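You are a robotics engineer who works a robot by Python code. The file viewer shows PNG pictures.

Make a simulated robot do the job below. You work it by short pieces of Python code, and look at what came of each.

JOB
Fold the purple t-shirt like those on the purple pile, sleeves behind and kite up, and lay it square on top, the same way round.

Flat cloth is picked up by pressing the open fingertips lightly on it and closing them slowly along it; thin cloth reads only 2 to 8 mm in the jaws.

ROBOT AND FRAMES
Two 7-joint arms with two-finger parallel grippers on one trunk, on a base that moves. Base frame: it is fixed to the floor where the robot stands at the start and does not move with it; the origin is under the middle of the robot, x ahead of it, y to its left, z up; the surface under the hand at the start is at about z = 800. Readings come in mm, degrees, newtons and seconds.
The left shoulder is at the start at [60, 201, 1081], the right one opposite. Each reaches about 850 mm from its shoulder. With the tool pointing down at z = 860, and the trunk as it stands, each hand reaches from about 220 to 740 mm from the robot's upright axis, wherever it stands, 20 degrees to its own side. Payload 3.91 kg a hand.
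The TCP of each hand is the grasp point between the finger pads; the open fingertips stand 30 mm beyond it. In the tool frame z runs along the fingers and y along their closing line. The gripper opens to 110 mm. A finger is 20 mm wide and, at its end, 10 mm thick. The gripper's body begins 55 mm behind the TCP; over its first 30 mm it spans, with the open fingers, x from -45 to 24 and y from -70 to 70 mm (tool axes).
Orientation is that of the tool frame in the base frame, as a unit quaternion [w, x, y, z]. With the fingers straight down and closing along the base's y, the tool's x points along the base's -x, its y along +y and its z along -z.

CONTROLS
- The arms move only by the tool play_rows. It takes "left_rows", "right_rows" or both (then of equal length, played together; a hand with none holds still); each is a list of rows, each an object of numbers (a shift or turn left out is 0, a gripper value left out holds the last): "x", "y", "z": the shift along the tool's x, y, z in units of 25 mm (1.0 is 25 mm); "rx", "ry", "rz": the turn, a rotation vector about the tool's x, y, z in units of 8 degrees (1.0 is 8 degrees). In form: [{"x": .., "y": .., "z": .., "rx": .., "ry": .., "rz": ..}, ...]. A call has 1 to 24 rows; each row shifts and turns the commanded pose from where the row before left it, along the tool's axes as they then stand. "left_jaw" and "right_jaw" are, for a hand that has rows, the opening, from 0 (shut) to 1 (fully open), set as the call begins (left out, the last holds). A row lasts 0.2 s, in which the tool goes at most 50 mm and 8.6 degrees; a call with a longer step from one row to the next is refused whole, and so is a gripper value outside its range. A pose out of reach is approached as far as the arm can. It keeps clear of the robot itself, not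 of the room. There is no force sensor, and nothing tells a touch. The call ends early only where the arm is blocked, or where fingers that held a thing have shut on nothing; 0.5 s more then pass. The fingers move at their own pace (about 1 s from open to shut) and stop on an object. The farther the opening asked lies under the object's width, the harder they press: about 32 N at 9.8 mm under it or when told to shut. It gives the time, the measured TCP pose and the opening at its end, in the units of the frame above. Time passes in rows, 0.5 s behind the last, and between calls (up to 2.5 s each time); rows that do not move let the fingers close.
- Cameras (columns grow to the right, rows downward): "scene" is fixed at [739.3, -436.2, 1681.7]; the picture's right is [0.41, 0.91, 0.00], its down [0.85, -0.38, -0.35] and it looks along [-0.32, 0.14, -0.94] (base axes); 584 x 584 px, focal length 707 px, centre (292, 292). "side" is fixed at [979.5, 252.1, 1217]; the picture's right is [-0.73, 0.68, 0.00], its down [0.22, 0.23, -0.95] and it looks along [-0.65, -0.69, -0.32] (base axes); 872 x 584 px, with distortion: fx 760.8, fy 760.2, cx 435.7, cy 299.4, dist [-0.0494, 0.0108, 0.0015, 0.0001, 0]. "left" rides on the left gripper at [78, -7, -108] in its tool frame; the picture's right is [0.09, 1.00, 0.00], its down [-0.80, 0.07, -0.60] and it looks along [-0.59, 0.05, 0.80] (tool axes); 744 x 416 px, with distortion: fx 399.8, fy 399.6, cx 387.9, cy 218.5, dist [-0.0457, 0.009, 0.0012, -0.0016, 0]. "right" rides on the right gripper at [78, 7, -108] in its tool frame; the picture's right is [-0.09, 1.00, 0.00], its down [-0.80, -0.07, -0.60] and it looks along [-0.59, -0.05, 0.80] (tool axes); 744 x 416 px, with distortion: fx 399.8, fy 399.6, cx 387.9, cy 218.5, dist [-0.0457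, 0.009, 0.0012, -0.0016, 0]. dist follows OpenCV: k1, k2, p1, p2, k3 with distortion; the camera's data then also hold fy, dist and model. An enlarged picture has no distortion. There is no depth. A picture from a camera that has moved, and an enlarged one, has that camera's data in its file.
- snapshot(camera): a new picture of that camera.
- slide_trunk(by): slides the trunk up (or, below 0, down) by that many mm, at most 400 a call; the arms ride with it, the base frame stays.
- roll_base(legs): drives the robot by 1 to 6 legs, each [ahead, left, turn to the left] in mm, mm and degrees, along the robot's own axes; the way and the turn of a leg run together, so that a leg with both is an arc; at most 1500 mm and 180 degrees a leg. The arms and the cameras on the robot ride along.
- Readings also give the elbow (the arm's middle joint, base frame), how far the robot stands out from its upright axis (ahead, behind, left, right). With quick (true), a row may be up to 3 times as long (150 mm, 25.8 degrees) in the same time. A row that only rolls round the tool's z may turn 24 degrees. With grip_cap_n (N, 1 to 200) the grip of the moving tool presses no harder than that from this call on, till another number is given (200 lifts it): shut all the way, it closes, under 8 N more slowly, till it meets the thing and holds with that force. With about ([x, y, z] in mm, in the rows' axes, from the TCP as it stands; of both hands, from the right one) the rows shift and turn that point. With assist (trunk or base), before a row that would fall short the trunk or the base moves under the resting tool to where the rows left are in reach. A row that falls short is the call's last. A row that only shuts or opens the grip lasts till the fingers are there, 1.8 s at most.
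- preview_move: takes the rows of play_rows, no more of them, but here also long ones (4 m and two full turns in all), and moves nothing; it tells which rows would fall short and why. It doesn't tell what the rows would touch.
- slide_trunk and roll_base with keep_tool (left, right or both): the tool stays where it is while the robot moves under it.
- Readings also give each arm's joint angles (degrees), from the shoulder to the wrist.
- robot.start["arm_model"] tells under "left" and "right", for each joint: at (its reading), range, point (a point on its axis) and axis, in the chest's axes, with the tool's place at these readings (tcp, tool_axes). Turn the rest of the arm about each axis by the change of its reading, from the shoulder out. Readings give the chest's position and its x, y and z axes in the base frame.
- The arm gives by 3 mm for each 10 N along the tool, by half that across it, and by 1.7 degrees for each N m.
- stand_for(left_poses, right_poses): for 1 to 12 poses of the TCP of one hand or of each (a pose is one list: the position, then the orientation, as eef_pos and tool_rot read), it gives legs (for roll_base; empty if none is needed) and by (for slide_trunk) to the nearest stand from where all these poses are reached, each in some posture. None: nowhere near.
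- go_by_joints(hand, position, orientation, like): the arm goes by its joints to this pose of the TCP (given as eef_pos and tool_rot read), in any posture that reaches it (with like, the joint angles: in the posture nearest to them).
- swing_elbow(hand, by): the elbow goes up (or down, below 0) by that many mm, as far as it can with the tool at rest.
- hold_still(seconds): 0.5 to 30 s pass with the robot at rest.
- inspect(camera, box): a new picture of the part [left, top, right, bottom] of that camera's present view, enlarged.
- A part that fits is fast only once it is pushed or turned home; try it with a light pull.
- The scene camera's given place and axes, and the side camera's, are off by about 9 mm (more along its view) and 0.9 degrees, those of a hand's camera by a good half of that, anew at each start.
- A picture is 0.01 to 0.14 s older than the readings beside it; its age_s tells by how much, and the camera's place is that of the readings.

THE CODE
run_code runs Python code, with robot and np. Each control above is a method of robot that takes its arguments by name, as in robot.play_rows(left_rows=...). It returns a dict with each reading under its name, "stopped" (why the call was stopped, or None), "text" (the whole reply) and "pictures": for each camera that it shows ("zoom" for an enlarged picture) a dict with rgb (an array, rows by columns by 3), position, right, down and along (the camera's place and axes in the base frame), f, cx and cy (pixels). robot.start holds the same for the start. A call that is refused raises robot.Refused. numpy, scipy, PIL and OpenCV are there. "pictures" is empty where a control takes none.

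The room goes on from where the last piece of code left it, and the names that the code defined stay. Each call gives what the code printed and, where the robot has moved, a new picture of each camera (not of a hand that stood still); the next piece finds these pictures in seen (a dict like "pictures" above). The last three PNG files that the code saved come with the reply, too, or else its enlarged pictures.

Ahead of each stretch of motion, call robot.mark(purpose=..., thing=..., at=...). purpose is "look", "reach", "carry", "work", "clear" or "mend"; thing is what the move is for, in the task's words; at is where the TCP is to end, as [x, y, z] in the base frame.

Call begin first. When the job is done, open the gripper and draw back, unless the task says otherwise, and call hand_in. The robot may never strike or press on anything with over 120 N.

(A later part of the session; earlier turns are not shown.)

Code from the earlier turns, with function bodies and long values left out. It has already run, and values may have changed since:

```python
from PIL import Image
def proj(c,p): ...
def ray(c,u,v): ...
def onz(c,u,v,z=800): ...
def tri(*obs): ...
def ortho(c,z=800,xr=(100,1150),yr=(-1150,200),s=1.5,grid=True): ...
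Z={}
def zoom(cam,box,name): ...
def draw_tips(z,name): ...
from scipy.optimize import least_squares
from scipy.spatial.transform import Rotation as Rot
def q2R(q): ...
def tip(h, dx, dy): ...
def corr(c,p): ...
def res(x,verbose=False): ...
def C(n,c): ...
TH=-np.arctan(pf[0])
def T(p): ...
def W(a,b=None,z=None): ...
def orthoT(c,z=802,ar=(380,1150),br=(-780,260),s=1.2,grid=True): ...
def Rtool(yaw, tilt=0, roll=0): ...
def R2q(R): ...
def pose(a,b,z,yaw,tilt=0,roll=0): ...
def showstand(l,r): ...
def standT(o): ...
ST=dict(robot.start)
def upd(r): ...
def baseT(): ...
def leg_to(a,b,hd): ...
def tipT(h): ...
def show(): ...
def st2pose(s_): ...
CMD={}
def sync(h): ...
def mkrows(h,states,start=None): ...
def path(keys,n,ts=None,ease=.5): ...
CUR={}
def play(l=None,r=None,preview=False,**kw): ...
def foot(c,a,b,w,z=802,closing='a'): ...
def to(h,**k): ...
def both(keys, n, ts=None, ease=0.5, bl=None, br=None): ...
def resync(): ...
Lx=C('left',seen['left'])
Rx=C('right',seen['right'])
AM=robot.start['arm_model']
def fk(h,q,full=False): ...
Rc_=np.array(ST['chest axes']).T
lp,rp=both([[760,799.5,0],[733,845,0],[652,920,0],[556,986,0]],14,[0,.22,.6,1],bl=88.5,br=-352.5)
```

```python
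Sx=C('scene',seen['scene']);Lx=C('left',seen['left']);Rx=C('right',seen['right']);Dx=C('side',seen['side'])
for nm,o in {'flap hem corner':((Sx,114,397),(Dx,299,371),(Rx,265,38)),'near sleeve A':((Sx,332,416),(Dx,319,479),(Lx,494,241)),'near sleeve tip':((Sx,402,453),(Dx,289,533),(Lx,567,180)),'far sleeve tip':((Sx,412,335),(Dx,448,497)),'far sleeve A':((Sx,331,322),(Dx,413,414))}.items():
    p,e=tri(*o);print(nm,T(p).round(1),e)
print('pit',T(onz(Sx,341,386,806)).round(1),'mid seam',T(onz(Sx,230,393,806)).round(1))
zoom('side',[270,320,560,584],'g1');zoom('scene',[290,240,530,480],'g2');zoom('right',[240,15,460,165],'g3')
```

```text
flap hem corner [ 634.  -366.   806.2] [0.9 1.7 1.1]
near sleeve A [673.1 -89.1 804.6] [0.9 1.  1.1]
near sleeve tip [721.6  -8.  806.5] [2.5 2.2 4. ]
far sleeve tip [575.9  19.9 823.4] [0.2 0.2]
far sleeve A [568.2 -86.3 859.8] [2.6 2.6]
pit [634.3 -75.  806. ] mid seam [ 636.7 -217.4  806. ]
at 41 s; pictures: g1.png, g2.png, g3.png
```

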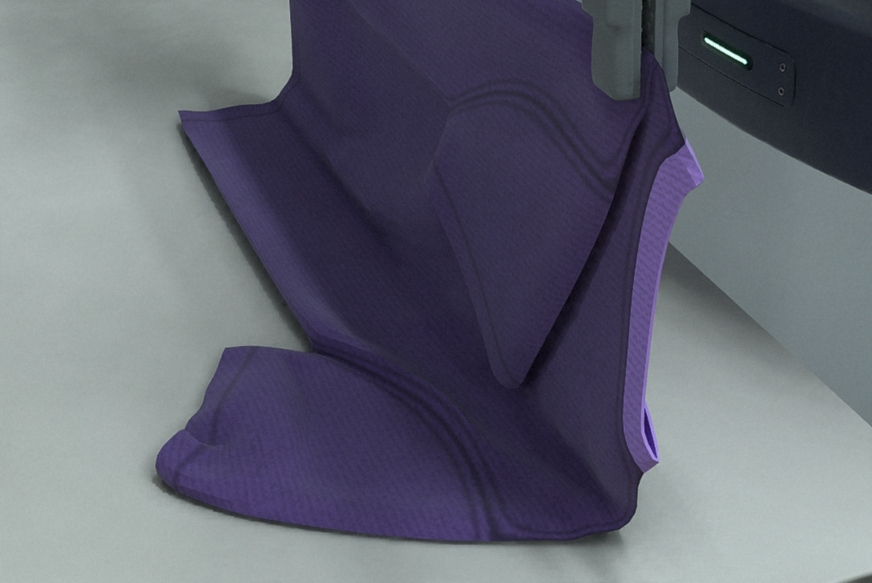

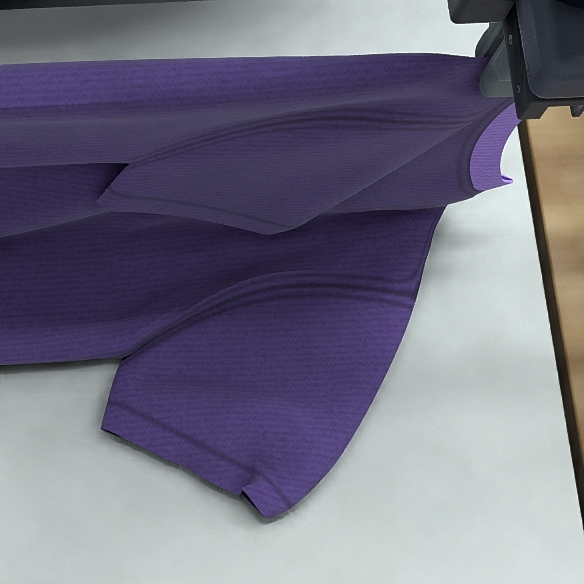

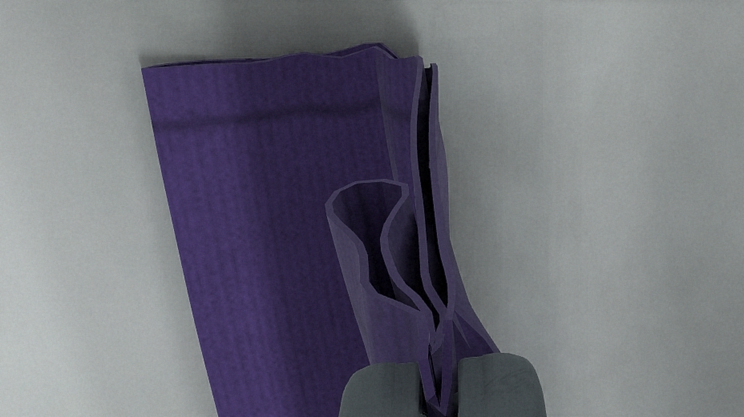

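```python
lp,rp=both([[556,986,0],[561,977,-14],[590,967,-22],[632,915,-28],[672,863,-34],[711,830,-39],[733,819,-41]],20,[0,.13,.28,.5,.7,.88,1],ease=.3)
o=play(lp,rp,preview=True)
if 'every row' in o['text']:
    robot.mark(purpose='work',thing='purple t-shirt, fold the far side and sleeve behind',at=list(st2pose(lp[-1])[0]))
    o=play(lp,rp);show()
```

```text
every row is in reach
left tip [733.8  89.6 818.8] w 3.6 q [-15.5, 91.1, -62.4, 49.4, -142.3, -97.9, 71.1] elbow [ 635.  -11. 1156.]
right tip [ 732.8 -353.1  819.1] w 3.2 q [8.4, 77.5, 3.5, 49.5, -22.6, 94.0, -81.9] elbow [ 635. -397. 1183.]
base (array([ 244.9, -125.8]), np.float64(0.03)) chest z 1130.9 t 44.9 stopped None
at 45 s; pictures: scene, right, left, side
```

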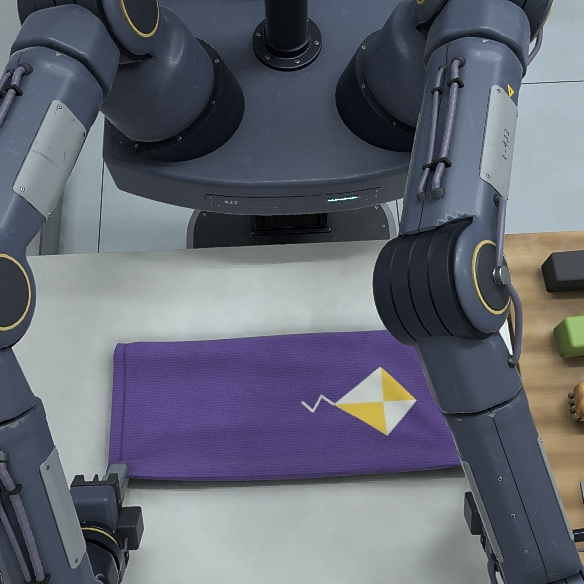

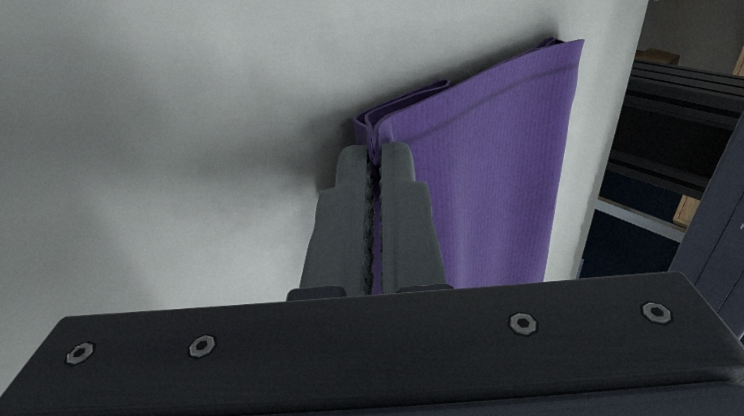

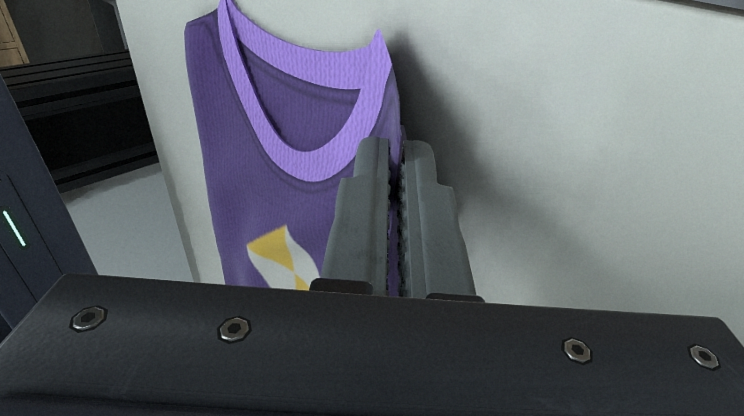

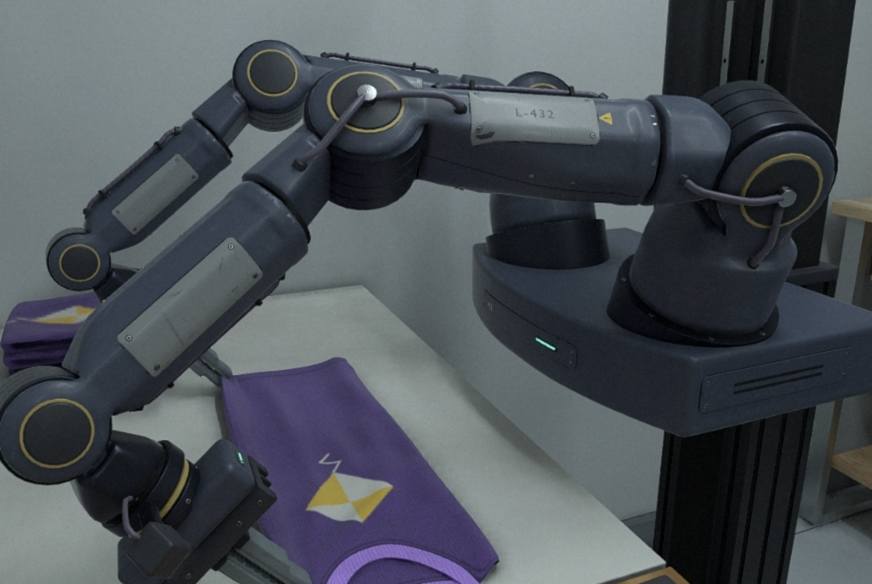

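```python
Image.fromarray(orthoT(C('scene',seen['scene']),z=814,ar=(500,850),br=(-420,180),s=.7)).save('o1.png')
zoom('right',[330,15,610,175],'g1');zoom('side',[200,340,520,584],'g2')
```

```text
at 45 s; pictures: o1.png, g1.png, g2.png
```

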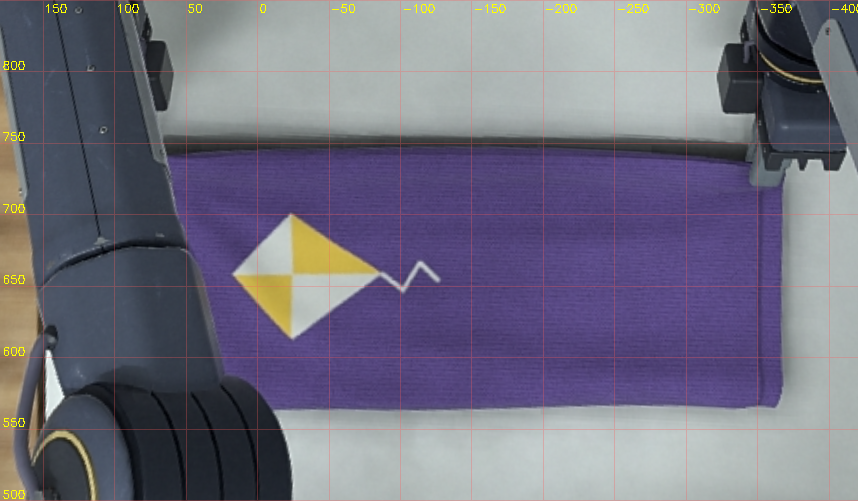

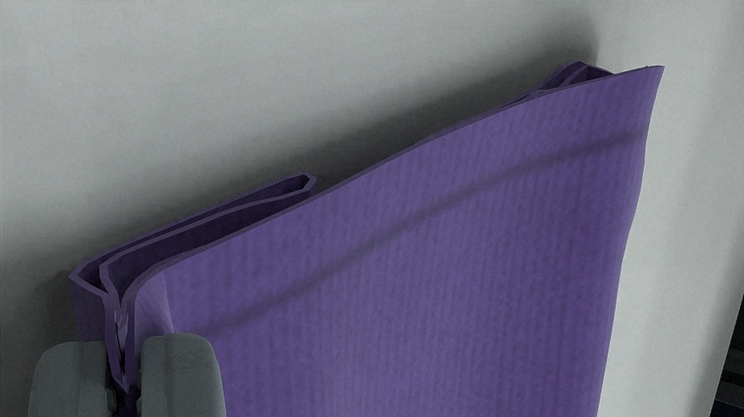

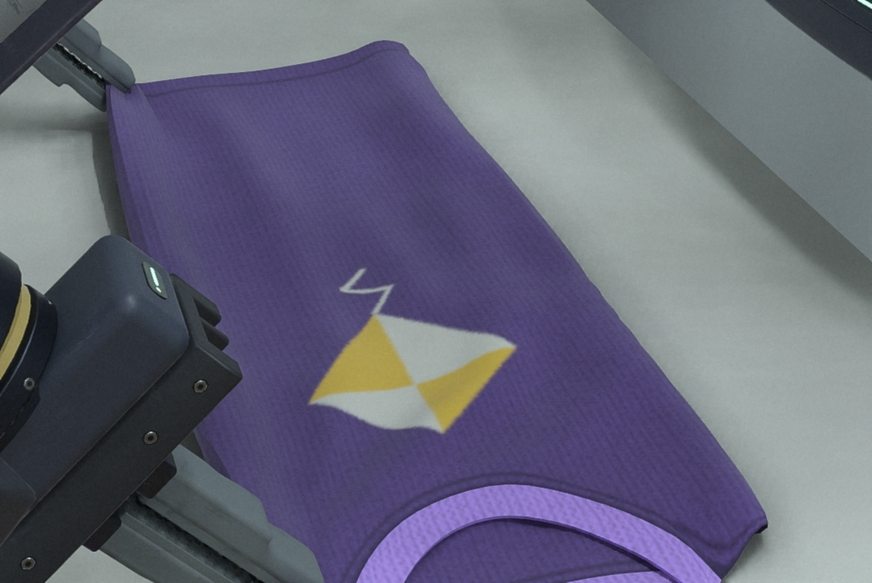

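```python
robot.mark(purpose='work',thing='purple t-shirt, fold the far side and sleeve behind',at=list(st2pose(to('left',a=741))[0]))
lp,rp=both([[733,819,-41],[741,817.5,-42]],2,ease=0)
o=play(lp,rp);show()
lp,rp=both([[741,817.5,-42],[753,829,-40],[761,847,-34],[755,875,-22]],6,[0,.33,.66,1],ease=.2)
o=play(lp,rp,preview=True)
if 'every row' in o['text']:
    robot.mark(purpose='clear',thing='purple t-shirt',at=list(st2pose(lp[-1])[0]))
    o=play([to('left')]*2+lp,[to('right')]*2+rp,left_jaw=.19,right_jaw=.19);show()
```

```text
left tip [742.3  88.8 817.7] w 3.6 q [-13.2, 92.4, -62.3, 43.8, -142.4, -101.2, 73.0] elbow [ 6.370e+02 -1.000e+00  1.144e+03]
right tip [ 740.6 -352.9  817.5] w 3.2 q [8.2, 80.3, 3.5, 44.1, -22.5, 97.5, -83.0] elbow [ 638. -391. 1168.]
base (array([ 244.9, -125.8]), np.float64(0.03)) chest z 1130.9 t 46.1 stopped None
every row is in reach
left tip [755.9  89.2 875.2] w 20.9 q [-27.4, 78.7, -65.9, 69.6, -139.0, -80.5, 64.4] elbow [ 603.  -45. 1246.]
right tip [ 755.  -352.7  874.7] w 21.2 q [6.4, 59.5, 4.6, 69.8, -24.8, 74.4, -77.7] elbow [ 597. -417. 1281.]
base (array([ 244.8, -125.8]), np.float64(0.03)) chest z 1130.9 t 48.6 stopped None
at 49 s; pictures: scene, right, left, side
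```

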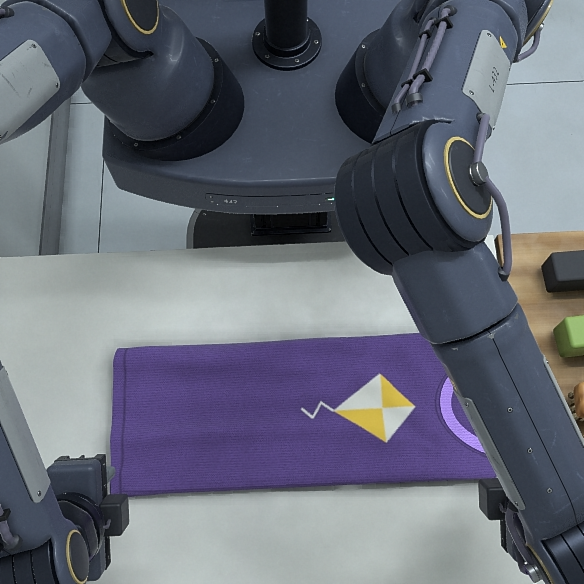

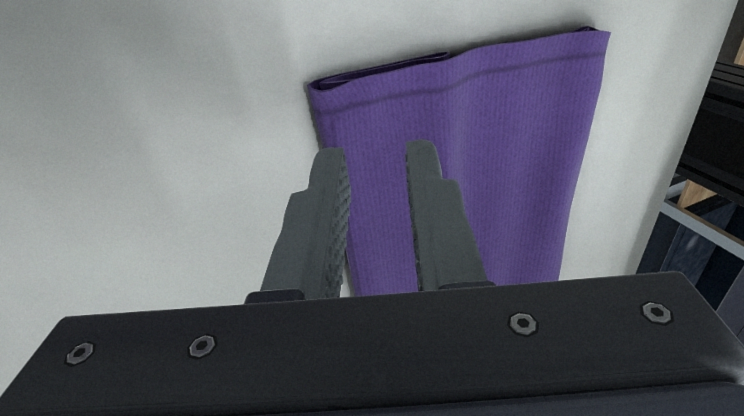

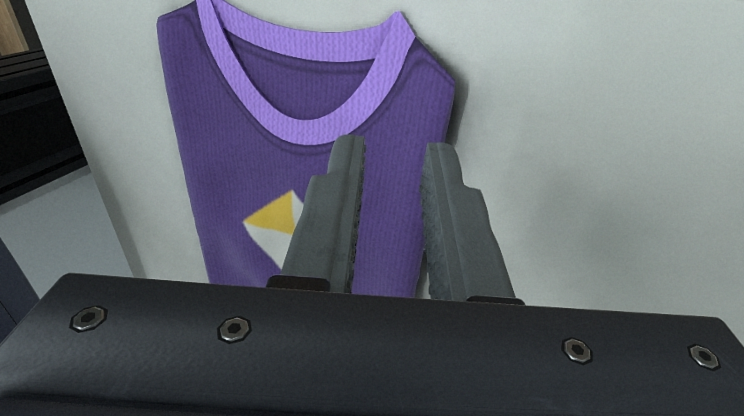

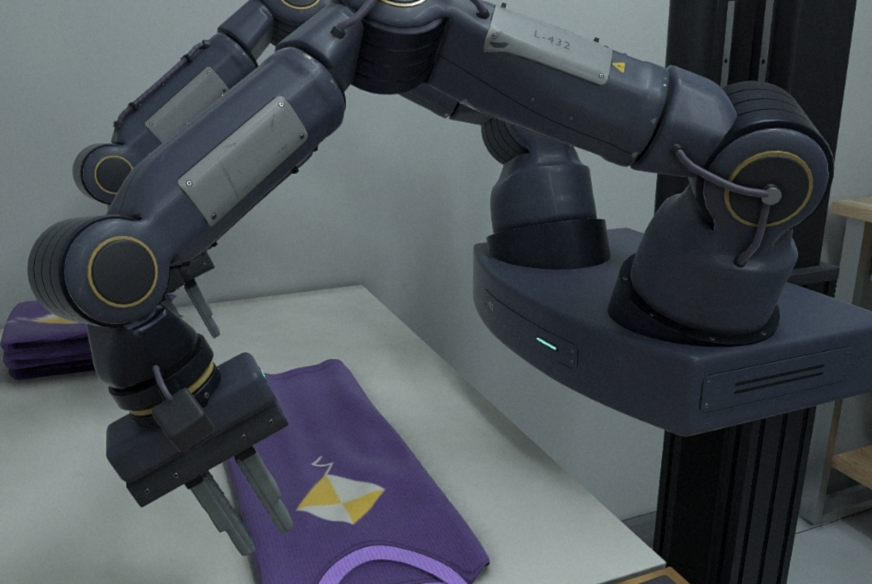

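```python
Sx=C('scene',seen['scene']);Lx=C('left',seen['left']);Rx=C('right',seen['right']);Dx=C('side',seen['side'])
Image.fromarray(orthoT(Sx,z=812,ar=(520,820),br=(-420,180),s=.7)).save('o1.png')
zoom('right',[290,10,630,130],'g1')
for nm,o in {'hem near':((Sx,117,348),(Rx,610,32)),'hem far':((Sx,112,495),(Rx,309,87)),'kite c':((Sx,383,408),(Dx,340,499)),'kite N':((Sx,380,374),(Dx,385,488),(Lx,243,222)),'kite top':((Sx,415,407),(Dx,353,523),(Lx,292,190)),'shoulder N':((Dx,490,562),(Lx,158,18)),'tail':((Sx,302,409),(Dx,325,457))}.items():
    p,e=tri(*o);print(nm,T(p).round(1),e)
print('colF',T(onz(Lx,401,11,806)).round(1),'shF',T(onz(Lx,455,80,812)).round(1))
zB=C('side',Z['z_pileB'])
print('pile fold edge',[T(onz(zB,u,v,z)).round(0) for u,v,z in[(117,335,848),(215,105,852),(150,208,853)]])
for z in (852,855,858): print(z,[T(onz(zB,*q,z)).round(0)[:2] for q in [(720,144),(560,113),(535,216),(285,196),(550,168)]])
p,e=tri((zB,550,168),(C('left',Z['z_pL']),43,304));print('pile kite centre',T(p).round(1),e)
```

```text
hem near [ 571.1 -363.5  810.1] [0.2 0.2]
hem far [ 757.7 -363.7  799.5] [2.4 2.4]
kite c [667.7 -25.3 816.6] [0.3 0.3]
kite N [623.8 -25.4 817.6] [0.3 0.8 0.8]
kite top [667.6  15.  815.3] [0.3 0.3 0.1]
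shoulder N [572.9 103.2 807.7] [0.2 0.2]
tail [ 659.5 -126.3  805.6] [2.1 2.1]
colF [726.5 127.6 806. ] shF [758.4 103.6 812. ]
pile fold edge [array([1008., -508.,  848.]), array([1004., -686.,  852.]), array([1010., -593.,  853.])]
852 [array([ 873., -595.]), array([ 914., -641.]), array([ 917., -551.]), array([ 979., -593.]), array([ 915., -591.])]
855 [array([ 872., -585.]), array([ 914., -631.]), array([ 916., -541.]), array([ 977., -583.]), array([ 914., -581.])]
858 [array([ 872., -576.]), array([ 913., -621.]), array([ 915., -532.]), array([ 976., -574.]), array([ 913., -572.])]
pile kite centre [ 916.7 -608.3  847.2] [0.7 0.7]
at 49 s; pictures: o1.png, g1.png
```

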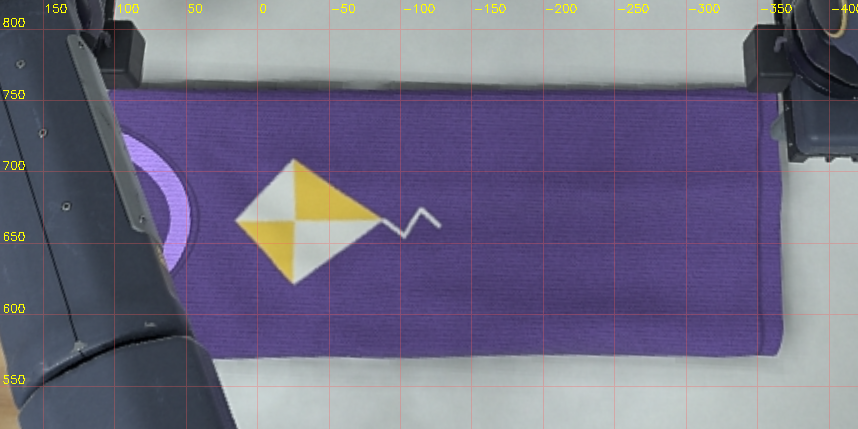

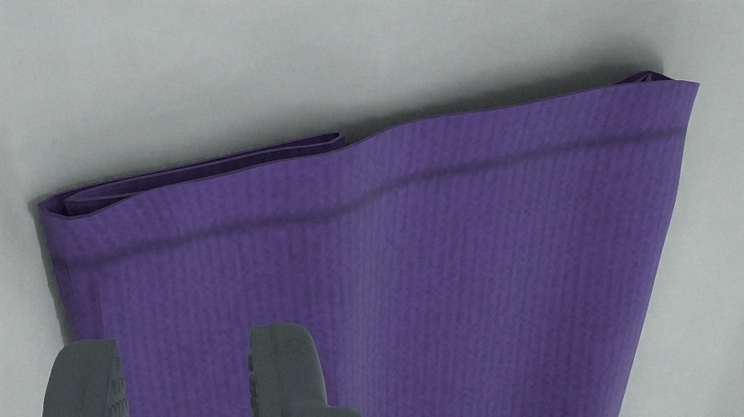

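```python
BF=-125; AN,AF=589,740; HS=(AF-AN)/2
def pair(a,b,z,ang,tilt=0,roll=0,hs=None):
    # centre of the two fingertips; ang: turn of the pair (0: left hand far, 90: left hand on the left)
    hs=HS if hs is None else hs
    d=hs*np.array([np.cos(np.radians(ang)),np.sin(np.radians(ang))])
    return [a+d[0],b+d[1],z,ang-180,tilt,roll],[a-d[0],b-d[1],z,ang,tilt,roll]
def pairs(keys,n,ts=None,ease=.4):
    k=path(keys,n,ts,ease); ps=[pair(*q) for q in k]; return [p[0] for p in ps],[p[1] for p in ps]
def longrows(h,states,xf=None):
    p,R=CMD[h];rows=[]
    for s_ in states:
        p2,R2=st2pose(s_)
        if xf is not None and len(s_)>6: p2,R2=xf(p2,R2)
        d=R.T@(p2-p)/25; rv=np.degrees(Rot.from_matrix(R.T@R2).as_rotvec())/8
        rows.append(dict(zip(['x','y','z','rx','ry','rz'],map(float,np.r_[d,rv])))); p,R=p2,R2
    return rows
def mkxf(stand):
    x,y,h=ST['robot x, y, heading']; G=Rot.from_euler('z',h-(stand[2]+np.degrees(TH)),degrees=True).as_matrix(); c=W(stand[0],stand[1],0)
    return lambda p,R:(G@(p-c)+[x,y,0],G@R)
STAND=(455,-355,-6)
xf=mkxf(STAND)
seq=[pair(664.5,BF,830,0),pair(664.5,BF,802,0),pair(664.5,BF+60,930,0),pair(664.5,BF+90,1060,0),pair(650,-150,1100,45,0,-10)]
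fin=[pair(750,-589,1100,90,0,-25),pair(870,-589,980,90,-18,-25),pair(990,-589,885,90,-30,-25),pair(1005,-589,915,90,-25,-25)]
Ls=[[750,-20,870,-135,-10,0]]+[q[0] for q in seq]+[q[0]+[1] for q in fin]; Rs=[[650,-250,870,45,-10,0]]+[q[1] for q in seq]+[q[1]+[1] for q in fin]
o=robot.preview_move(left_rows=longrows('left',Ls,xf),right_rows=longrows('right',Rs,xf));print(o['text'])
```

```text
left hand would fall short: row 7 (row 7: the arm would meet the other arm; short by 202.0 mm and 50.0 degrees; another posture of the arm reaches the last pose; with assist the robot looks for a place from which the rows are in reach)
right hand would fall short: row 5, 6, 7 (row 5: the arm would meet the other arm; short by 58.0 mm and 0.0 degrees; another posture of the arm reaches the last pose; with assist the robot looks for a place from which the rows are in reach)
at 49 s; pictures: scene, side
```

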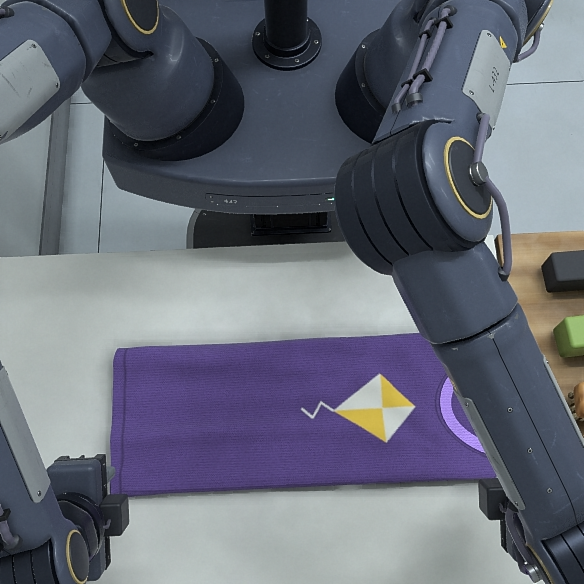

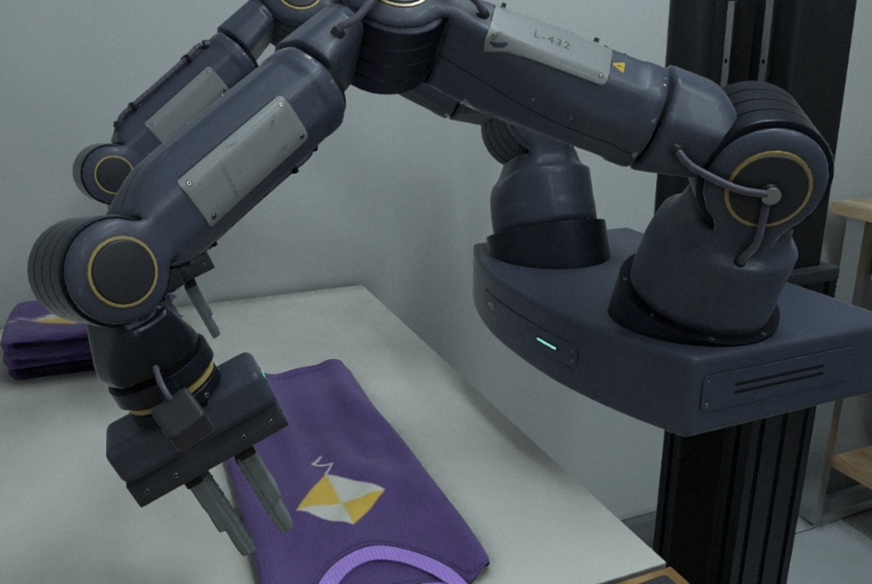

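```python
def chest(stand=None):
    if stand is None: return np.array(ST['chest position']),np.array(ST['chest axes']).T
    return W(stand[0],stand[1],ST['chest position'][2]),Rot.from_euler('z',TH+np.radians(stand[2])).as_matrix()
def armpts(h,q,stand=None):
    c,Rc=chest(stand);p,R,pts=fk(h,q,True);return Rc@p+c,Rc@R,pts@Rc.T+c
def swivel(h,pts):
    S_,E,Wr=pts[1],pts[3],pts[5];n=(Wr-S_)/np.linalg.norm(Wr-S_)
    up=np.array([0,0,1.])-n*n[2];up/=np.linalg.norm(up);lf=np.cross(up,n)
    return np.degrees(np.arctan2((E-S_)@lf,(E-S_)@up))*(1 if h=='left' else -1)  # outward positive
def ik(h,state,q0,sw,stand=None):
    pt,Rt=st2pose(state);lo,hi=np.array(AM[h]['range']).T
    def f(q):
        p,R,pts=armpts(h,q,stand)
        return np.r_[p-pt,Rot.from_matrix(R.T@Rt).as_rotvec()*300,(swivel(h,pts)-sw)*.3]
    s_=least_squares(f,np.clip(q0,lo+1,hi-1),bounds=(lo,hi))
    return s_.x,np.linalg.norm(s_.fun[:6]),armpts(h,s_.x,stand)[2]
for h in('left','right'): print(h,'swivel now',swivel(h,armpts(h,ST[h+'_joint angles'])[2]))
def segd(p1,p2,q1,q2):
    t=np.linspace(0,1,25)[:,None];a_=p1+t*(p2-p1);b_=q1+t*(q2-q1);return np.linalg.norm(a_[:,None]-b_[None],axis=2).min()
ql=np.array([-10,50,0,90,-30,45,-140.]);qr=np.array([40,50,10,100,-40,40,20.])
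for (l,r),stand in [(q,None) for q in seq]+[(q,STAND) for q in fin]:
    ql,el,pl=ik('left',l,ql,25,stand);qr,er,pr=ik('right',r,qr,20,stand)
    print(np.round(l[:3]),'L',ql.round(0),round(el,1),T(pl[3]).round(0),'R',qr.round(0),round(er,1),T(pr[3]).round(0),'gap',round(segd(pl[3],pl[5],pr[3],pr[5])))
```

```text
left swivel now -43.58663892962131
right swivel now 23.966208393345774
[ 740. -125.  830.] L [ -17.   66.    6.   85.  -38.   43. -129.] 0.0 [ 605.   41. 1292.] R [-28.  58.   3. 115. -50.  26.  79.] 0.0 [ 562. -259. 1345.] gap 135
[ 740. -125.  802.] L [ -16.   69.    6.   84.  -39.   41. -128.] 0.0 [ 614.   35. 1273.] R [-28.  63.   2. 114. -56.  23.  84.] 0.0 [ 577. -248. 1323.] gap 135
[740. -65. 930.] L [ -13.   49.    8.   92.  -33.   51. -138.] 0.0 [ 559.   98. 1359.] R [-37.  48.   7. 108. -30.  43.  68.] 0.0 [ 511. -261. 1395.] gap 123
[ 740.  -35. 1060.] L [ -15.   35.    8.   87.  -25.   69. -147.] 0.0 [ 497.  125. 1408.] R [-43.  38.  10.  96. -21.  64.  63.] 0.0 [ 462. -286. 1430.] gap 95
[ 703.  -97. 1100.] L [ -19.   30.   10.   90.  -15.   66. -100.] 0.0 [ 468.  126. 1426.] R [-34.  19.   4. 107. -25.  75.   5.] 0.0 [ 403. -375. 1452.] gap 150
[ 750. -514. 1100.] L [-31.  27.  23. 109. -13.  42. -24.] 0.0 [ 666. -143. 1442.] R [-73.   4. -57. 122. -43.  73. -61.] 0.0 [ 488. -657. 1455.] gap 151
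[ 870. -514.  980.] L [-21.  53.   9.  85.   7.  51. -55.] 0.0 [ 782. -206. 1357.] R [ -7.  41.   0.  93. -45.  77. -67.] 0.0 [ 707. -643. 1379.] gap 151
[ 990. -514.  885.] L [-14.  85.   5.  35.  10.  81. -61.] 0.0 [ 853. -259. 1187.] R [ -3.  77.  -0.  42. -43.  96. -85.] 0.0 [ 819. -603. 1207.] gap 151
[1005. -514.  915.] L [-15.  81.   6.  37.   8.  79. -61.] 0.0 [ 848. -254. 1213.] R [ -4.  73.   0.  44. -43.  94. -84.] 0.0 [ 812. -604. 1233.] gap 151
at 49 s; pictures: none, as the robot has not moved
```

```python
hov=[742,-115,890,-180,0,0]
qh,e,_=ik('left',hov,[-17,60,6,88,-38,45,-129],33);print(qh.round(1),e)
q0=np.array(ST['left_joint angles'])
for t in np.linspace(0,1,11):
    p,R,pts=armpts('left',q0+t*(qh-q0));print(round(t,1),'tip',T(p+30*R[:,2]).round(0),'cam',T(p+R@[95,0,-100]).round(0),'elbow',T(pts[3]).round(0))
```

```text
[ -11.3   58.8   16.8   86.8  -43.3   52.6 -126.7] 3.829411464262417e-13
0.0 tip [755.  90. 876.] cam [804. 184. 997.] elbow [ 604.  -44. 1245.]
0.1 tip [799.  39. 843.] cam [844. 151. 950.] elbow [ 606.  -31. 1253.]
0.2 tip [844.  -7. 832.] cam [881. 113. 932.] elbow [ 608.  -18. 1260.]
0.3 tip [884. -41. 835.] cam [907.  81. 938.] elbow [ 608.   -5. 1267.]
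0.4 tip [915. -61. 845.] cam [921.  57. 955.] elbow [ 608.    8. 1274.]
0.5 tip [931. -67. 855.] cam [923.  39. 975.] elbow [ 608.   21. 1281.]
0.6 tip [929. -68. 859.] cam [916.  20. 993.] elbow [ 606.   33. 1288.]
0.7 tip [908. -70. 859.] cam [ 905.   -3. 1006.] elbow [ 604.   46. 1295.]
0.8 tip [867. -78. 860.] cam [ 891.  -33. 1013.] elbow [ 601.   59. 1302.]
0.9 tip [810. -94. 868.] cam [ 870.  -71. 1016.] elbow [ 598.   71. 1308.]
1.0 tip [ 742. -115.  890.] cam [ 837. -115. 1020.] elbow [ 594.   84. 1315.]
at 49 s; pictures: none, as the robot has not moved
```

```python
hov=[742,-118,905,-180,0,0]
qh,e,_=ik('left',hov,qh,33)
p,R=st2pose(hov)
robot.mark(purpose='reach',thing='purple t-shirt, middle of the folded strip',at=list(W(AF,BF,835)))
o=upd(robot.go_by_joints(hand='left',position=[float(x) for x in p],orientation=[float(x) for x in R2q(R)],like=[float(x) for x in qh]));show()
sync('left');CUR['left']=np.array(hov,float)
```

```text
left tip [ 742.6 -118.2  905.4] w 20.9 q [-11.7, 57.2, 17.8, 86.6, -42.6, 54.8, -127.1] elbow [ 587.   84. 1323.]
right tip [ 755.1 -353.4  874.9] w 21.2 q [6.5, 59.5, 4.6, 69.7, -24.8, 74.7, -77.8] elbow [ 597. -417. 1281.]
base (array([ 244.9, -125.8]), np.float64(0.03)) chest z 1130.6 t 53.0 stopped None
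at 53 s; pictures: scene, left, side
```

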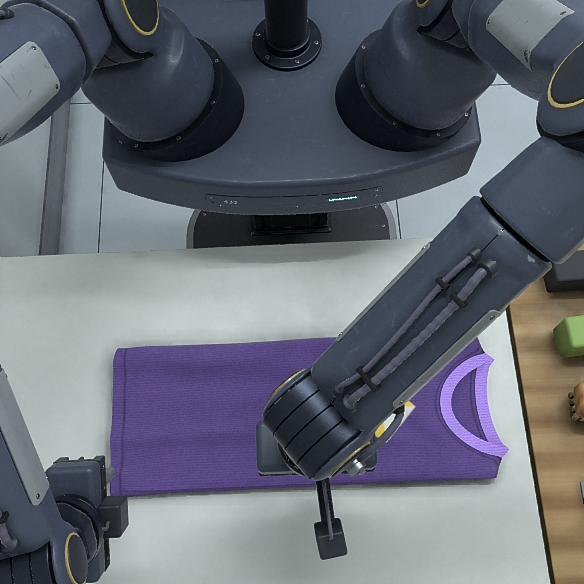

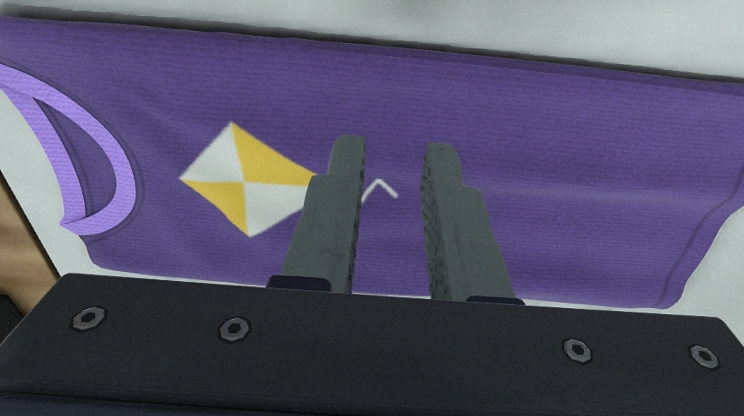

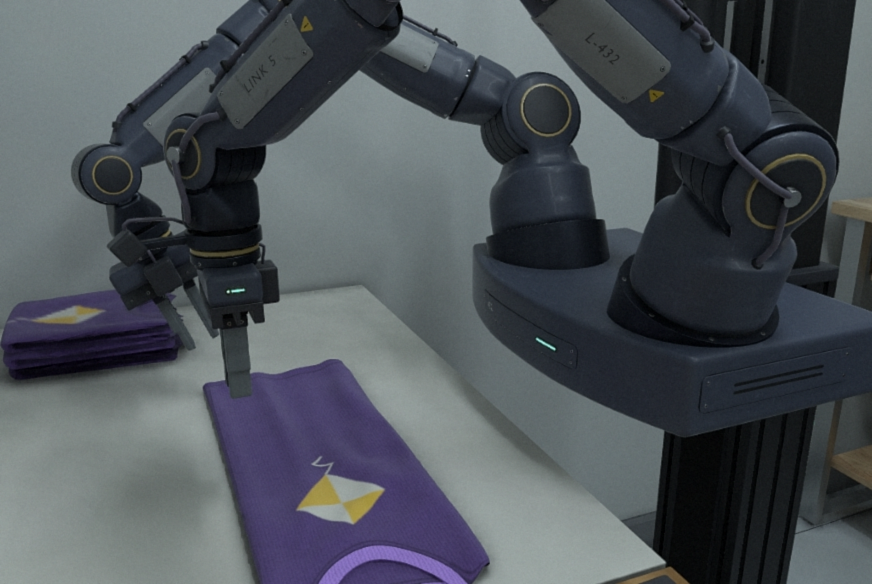

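```python
seq=[pair(664.5,BF,830,0),pair(664.5,BF,802,0),pair(664.5,BF+45,900,0),pair(664.5,BF+70,1000,0),pair(664.5,BF+60,1050,10),pair(630,-170,1095,50,0,-10)]
Ls=[[742,-120,870,-180,0,0]]+[q[0] for q in seq]+[q[0]+[1] for q in fin]; Rs=[[630,-230,870,45,-10,0]]+[q[1] for q in seq]+[q[1]+[1] for q in fin]
o=robot.preview_move(left_rows=longrows('left',Ls,xf),right_rows=longrows('right',Rs,xf));print(o['text'])
Image.fromarray(orthoT(C('scene',seen['scene']),z=812,ar=(520,820),br=(-420,180),s=.7)).save('o1.png')
```

```text
every row is in reach
at 53 s; pictures: scene, side, o1.png
```

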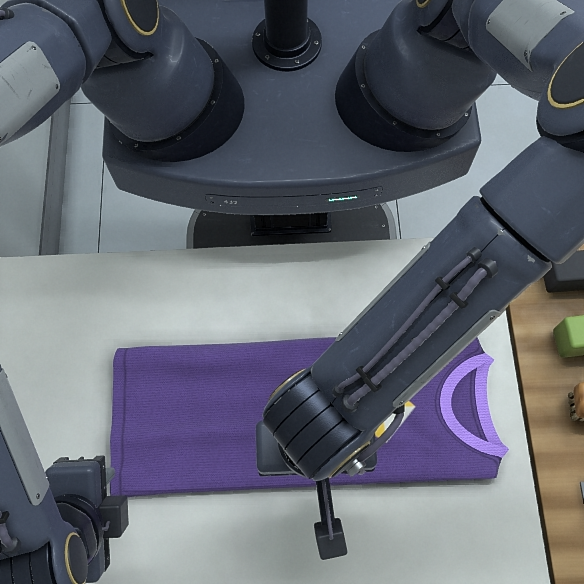

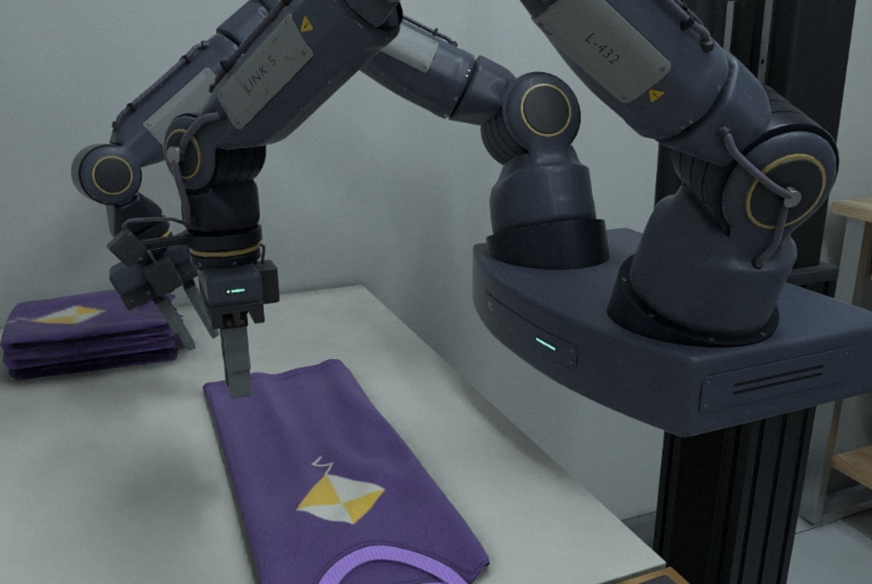

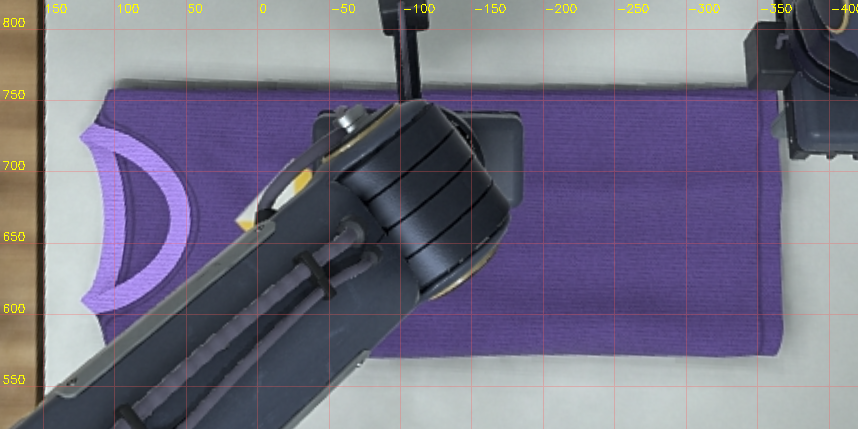

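```python
robot.mark(purpose='reach',thing='purple t-shirt, middle of the folded strip',at=list(W(AN,BF,835)))
lt,rt=pair(664.5,BF,830,0)
lp=path([CUR['left'],lt],14,ease=.6)
rp=path([CUR['right'],[625,-255,880,45,-8,0],rt],14,[0,.52,1],ease=.3)
o=play(lp,rp,preview=True)
if 'every row' in o['text']:
    o=play(lp,rp,left_jaw=.5,right_jaw=.5);show()
```

```text
every row is in reach
left tip [ 740.1 -124.8  830.2] w 54.7 q [-11.7, 66.0, 14.0, 85.7, -46.7, 46.1, -123.3] elbow [ 611.   64. 1281.]
right tip [ 589.1 -124.9  829.7] w 55.4 q [-46.9, 60.3, -18.3, 114.8, -1.1, 18.4, 36.7] elbow [ 509. -183. 1362.]
base (array([ 244.9, -125.8]), np.float64(0.03)) chest z 1130.6 t 56.8 stopped None
at 57 s; pictures: scene, right, left, side
```

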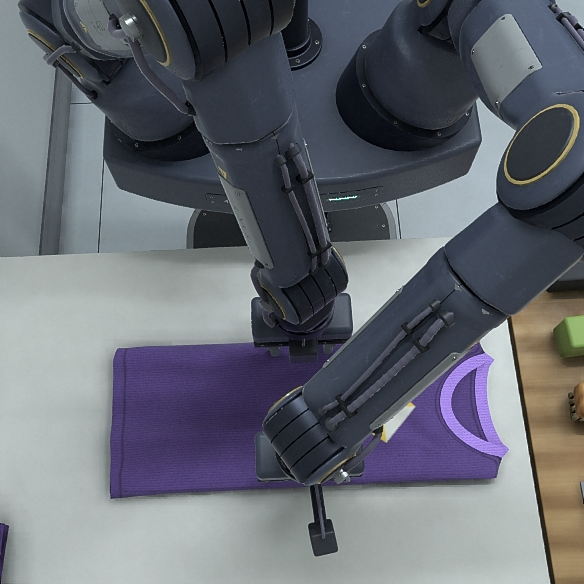

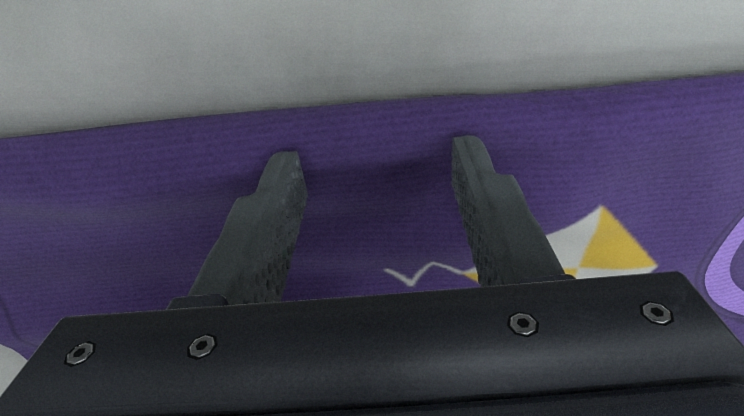

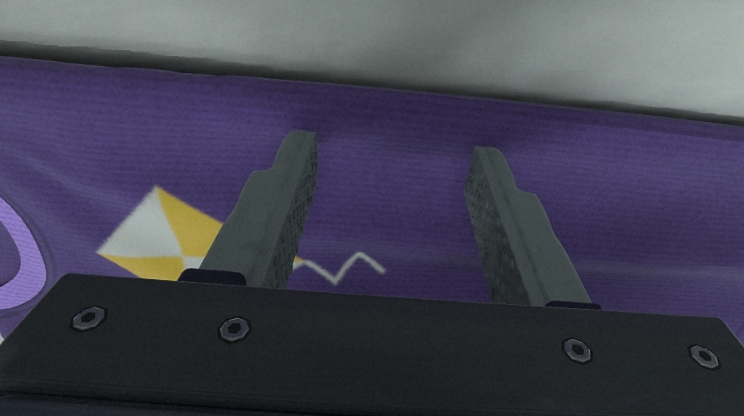

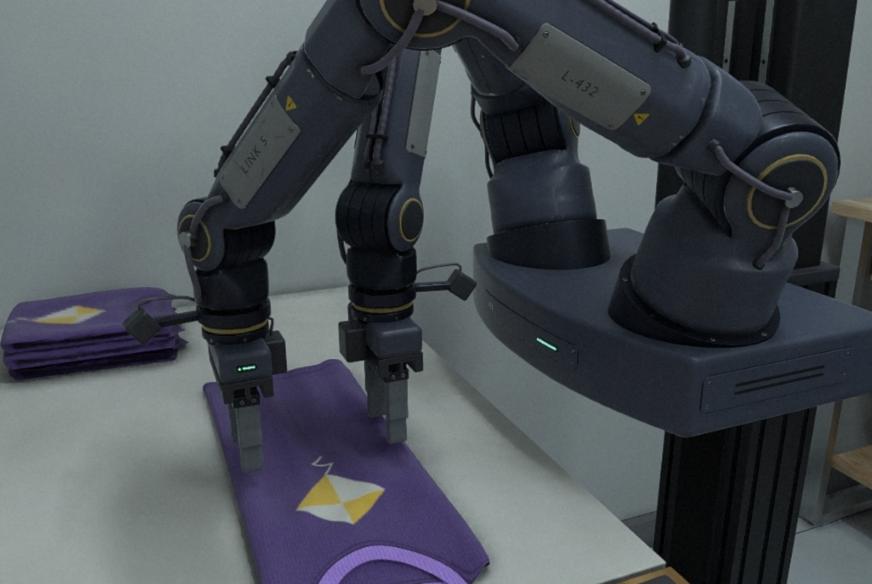

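```python
robot.mark(purpose='work',thing='purple t-shirt, pinch the cross fold',at=list(W(AN,BF,834)))
o=play([to('left',z=z) for z in(817,807,801)],[to('right',z=z) for z in(817,807,801)]);show()
o=play([to('left')]*4,[to('right')]*4,left_jaw=0,right_jaw=0,grip_cap_n=7);show()
```

```text
left tip [ 739.  -125.8  804.8] w 54.7 q [-11.6, 69.3, 12.6, 84.6, -48.1, 43.5, -122.4] elbow [ 618.   57. 1265.]
right tip [ 589.  -124.8  804.3] w 55.4 q [-45.4, 64.7, -17.8, 113.5, -0.9, 15.0, 36.6] elbow [ 523. -172. 1341.]
base (array([ 244.9, -125.8]), np.float64(0.03)) chest z 1131.2 t 57.7 stopped None
left tip [ 739.9 -126.2  804.7] w 8.6 q [-11.2, 69.4, 13.0, 84.2, -47.8, 43.9, -123.1] elbow [ 619.   59. 1264.]
right tip [ 589.8 -124.5  804. ] w 9.4 q [-45.6, 64.7, -17.9, 113.9, -0.8, 14.2, 36.7] elbow [ 522. -171. 1342.]
base (array([ 244.9, -125.8]), np.float64(0.03)) chest z 1130.7 t 63.3 stopped None
at 63 s; pictures: scene, right, left, side
```

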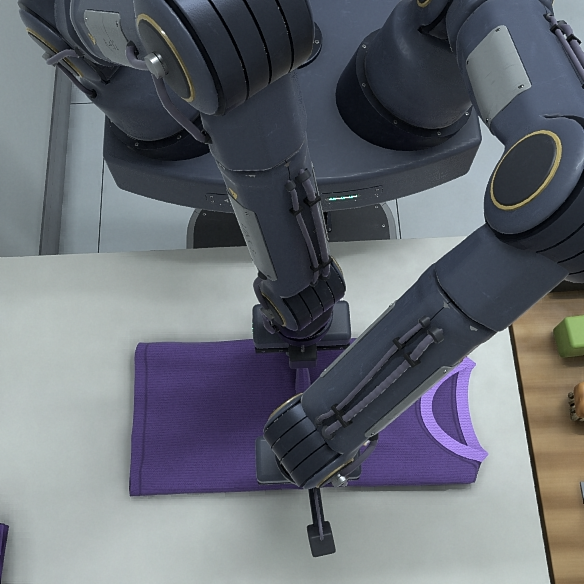

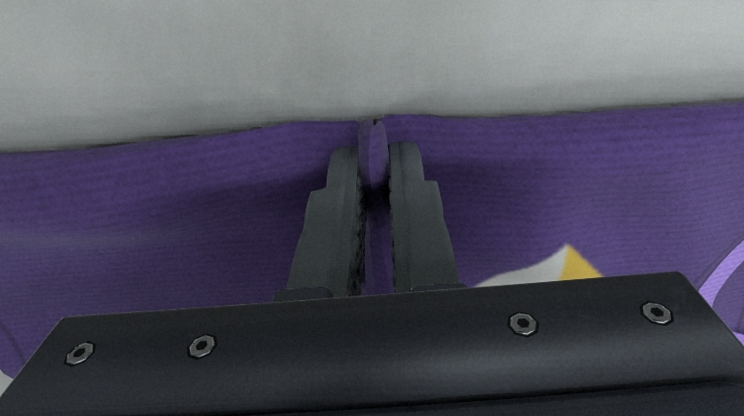

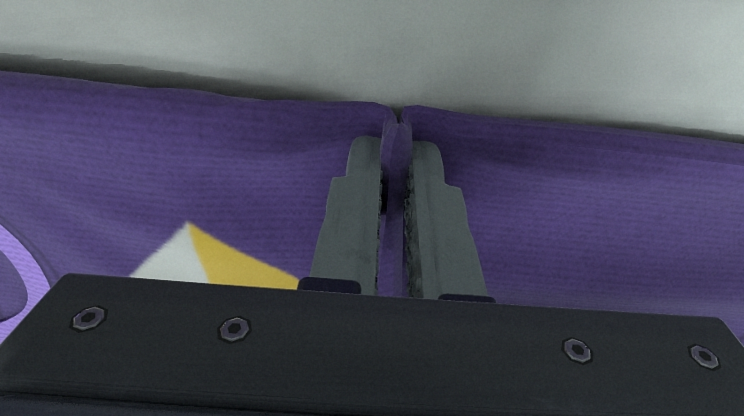

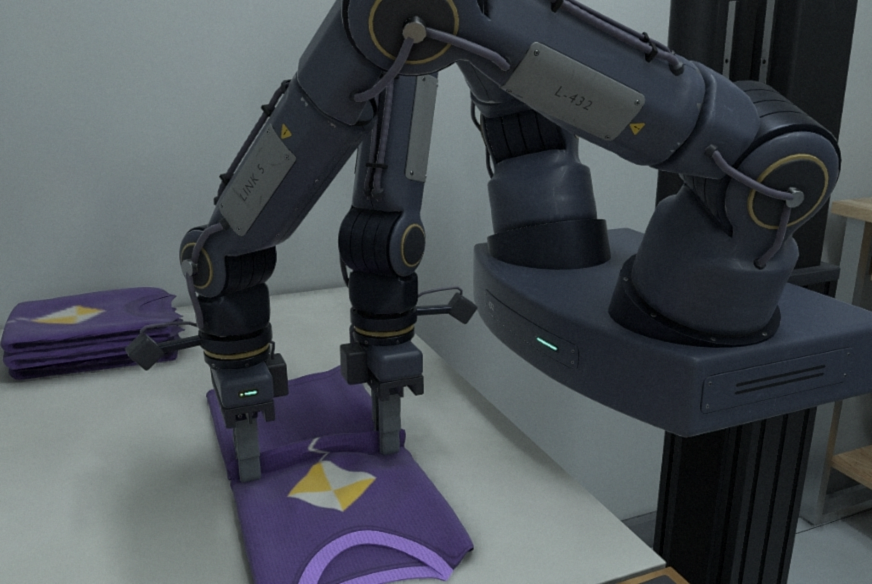

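```python
lp,rp=pairs([[664.5,BF,801,0],[664.5,BF+35,862,0],[664.5,BF+68,955,0],[664.5,BF+66,1048,0]],16,[0,.3,.65,1],ease=.4)
o=play(lp,rp,preview=True)
if 'every row' in o['text']:
    robot.mark(purpose='work',thing='purple t-shirt, fold in half with the hem behind',at=list(st2pose(rp[-1])[0]))
    o=play([to('left')]+lp,[to('right')]+rp,left_jaw=0,right_jaw=0,grip_cap_n=25);show()
```

```text
every row is in reach
left tip [ 738.9  -58.  1047.3] w 6.8 q [-6.6, 39.1, 24.1, 86.5, -34.8, 70.8, -136.9] elbow [ 521.  142. 1386.]
right tip [ 588.9  -59.5 1047.6] w 7.6 q [-63.0, 36.9, -21.3, 100.9, -1.8, 58.3, 45.3] elbow [ 400. -250. 1447.]
base (array([ 244.9, -125.8]), np.float64(0.03)) chest z 1130.6 t 67.8 stopped None
at 68 s; pictures: scene, right, left, side
```

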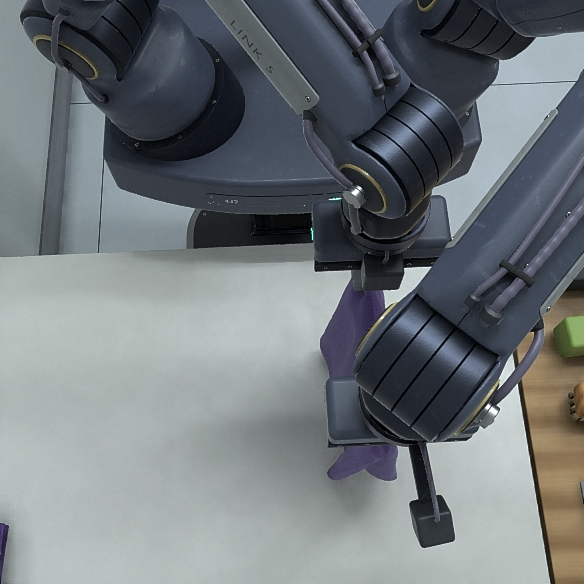

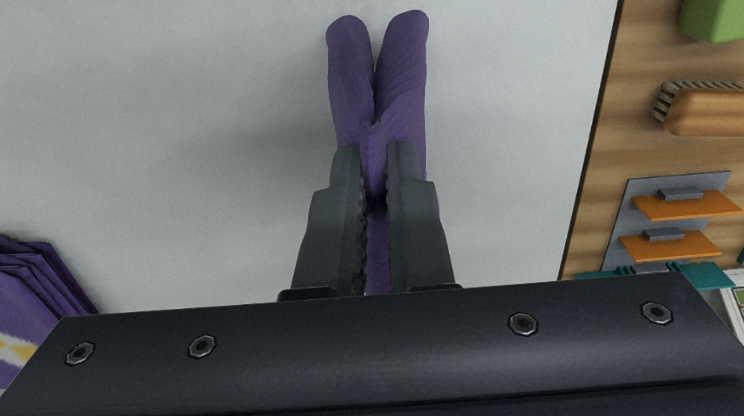

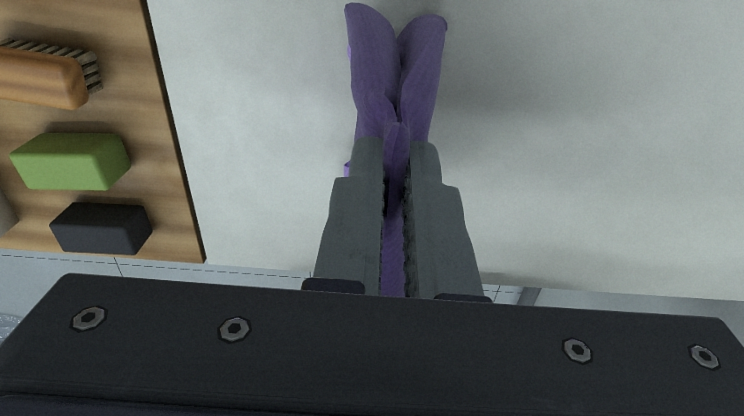

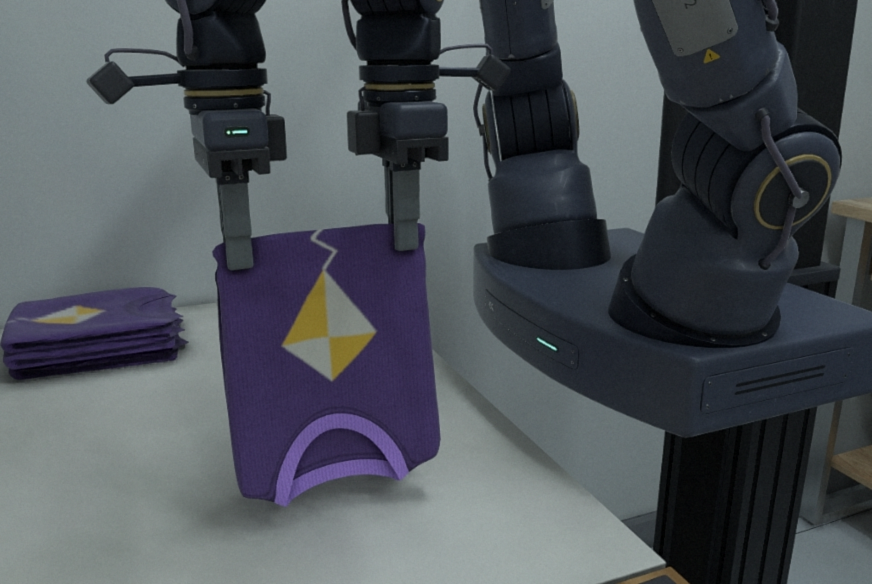

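```python
c0=[664.5,BF+66,1048,0,0,0]
lp,rp=pairs([c0,[615,-175,1060,48,1,-9],[520,-333,1062,96,2.6,-25]],22,[0,.5,1],ease=.6)
o=play(lp,rp,preview=True)
if 'every row' in o['text']:
    robot.mark(purpose='carry',thing='folded purple t-shirt to the purple pile',at=list(st2pose(pair(988,-589,885,90,-30,-25)[1])[0]))
    o=play(lp,rp);show();print(ST['stands out'])
    for h in('left','right'): print(h,'swivel',swivel(h,armpts(h,ST[h+'_joint angles'])[2]))
    print('right arm at the pile stand',T(armpts('right',ST['right_joint angles'],STAND)[2]).round(0))
```

```text
every row is in reach
left tip [ 512.1 -258.6 1063. ] w 6.8 q [-41.3, 25.9, 15.7, 118.0, -10.9, 31.5, -20.6] elbow [ 420.   88. 1450.]
right tip [ 526.9 -408.7 1061.1] w 7.2 q [-41.6, -2.4, -23.2, 134.4, -47.8, 70.7, -51.3] elbow [ 298. -451. 1445.]
base (array([ 244.9, -125.8]), np.float64(0.03)) chest z 1130.6 t 74.3 stopped None
[330.0, 290.0, 300.0, 400.0]
left swivel 19.699616996695934
right swivel 24.401021495595387
right arm at the pile stand [[ 498. -506.  980.]
 [ 492. -560. 1131.]
 [ 485. -597. 1225.]
 [ 468. -683. 1445.]
 [ 543. -645. 1391.]
 [ 701. -563. 1275.]
 [ 701. -593. 1211.]]
at 74 s; pictures: scene, right, left, side
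```

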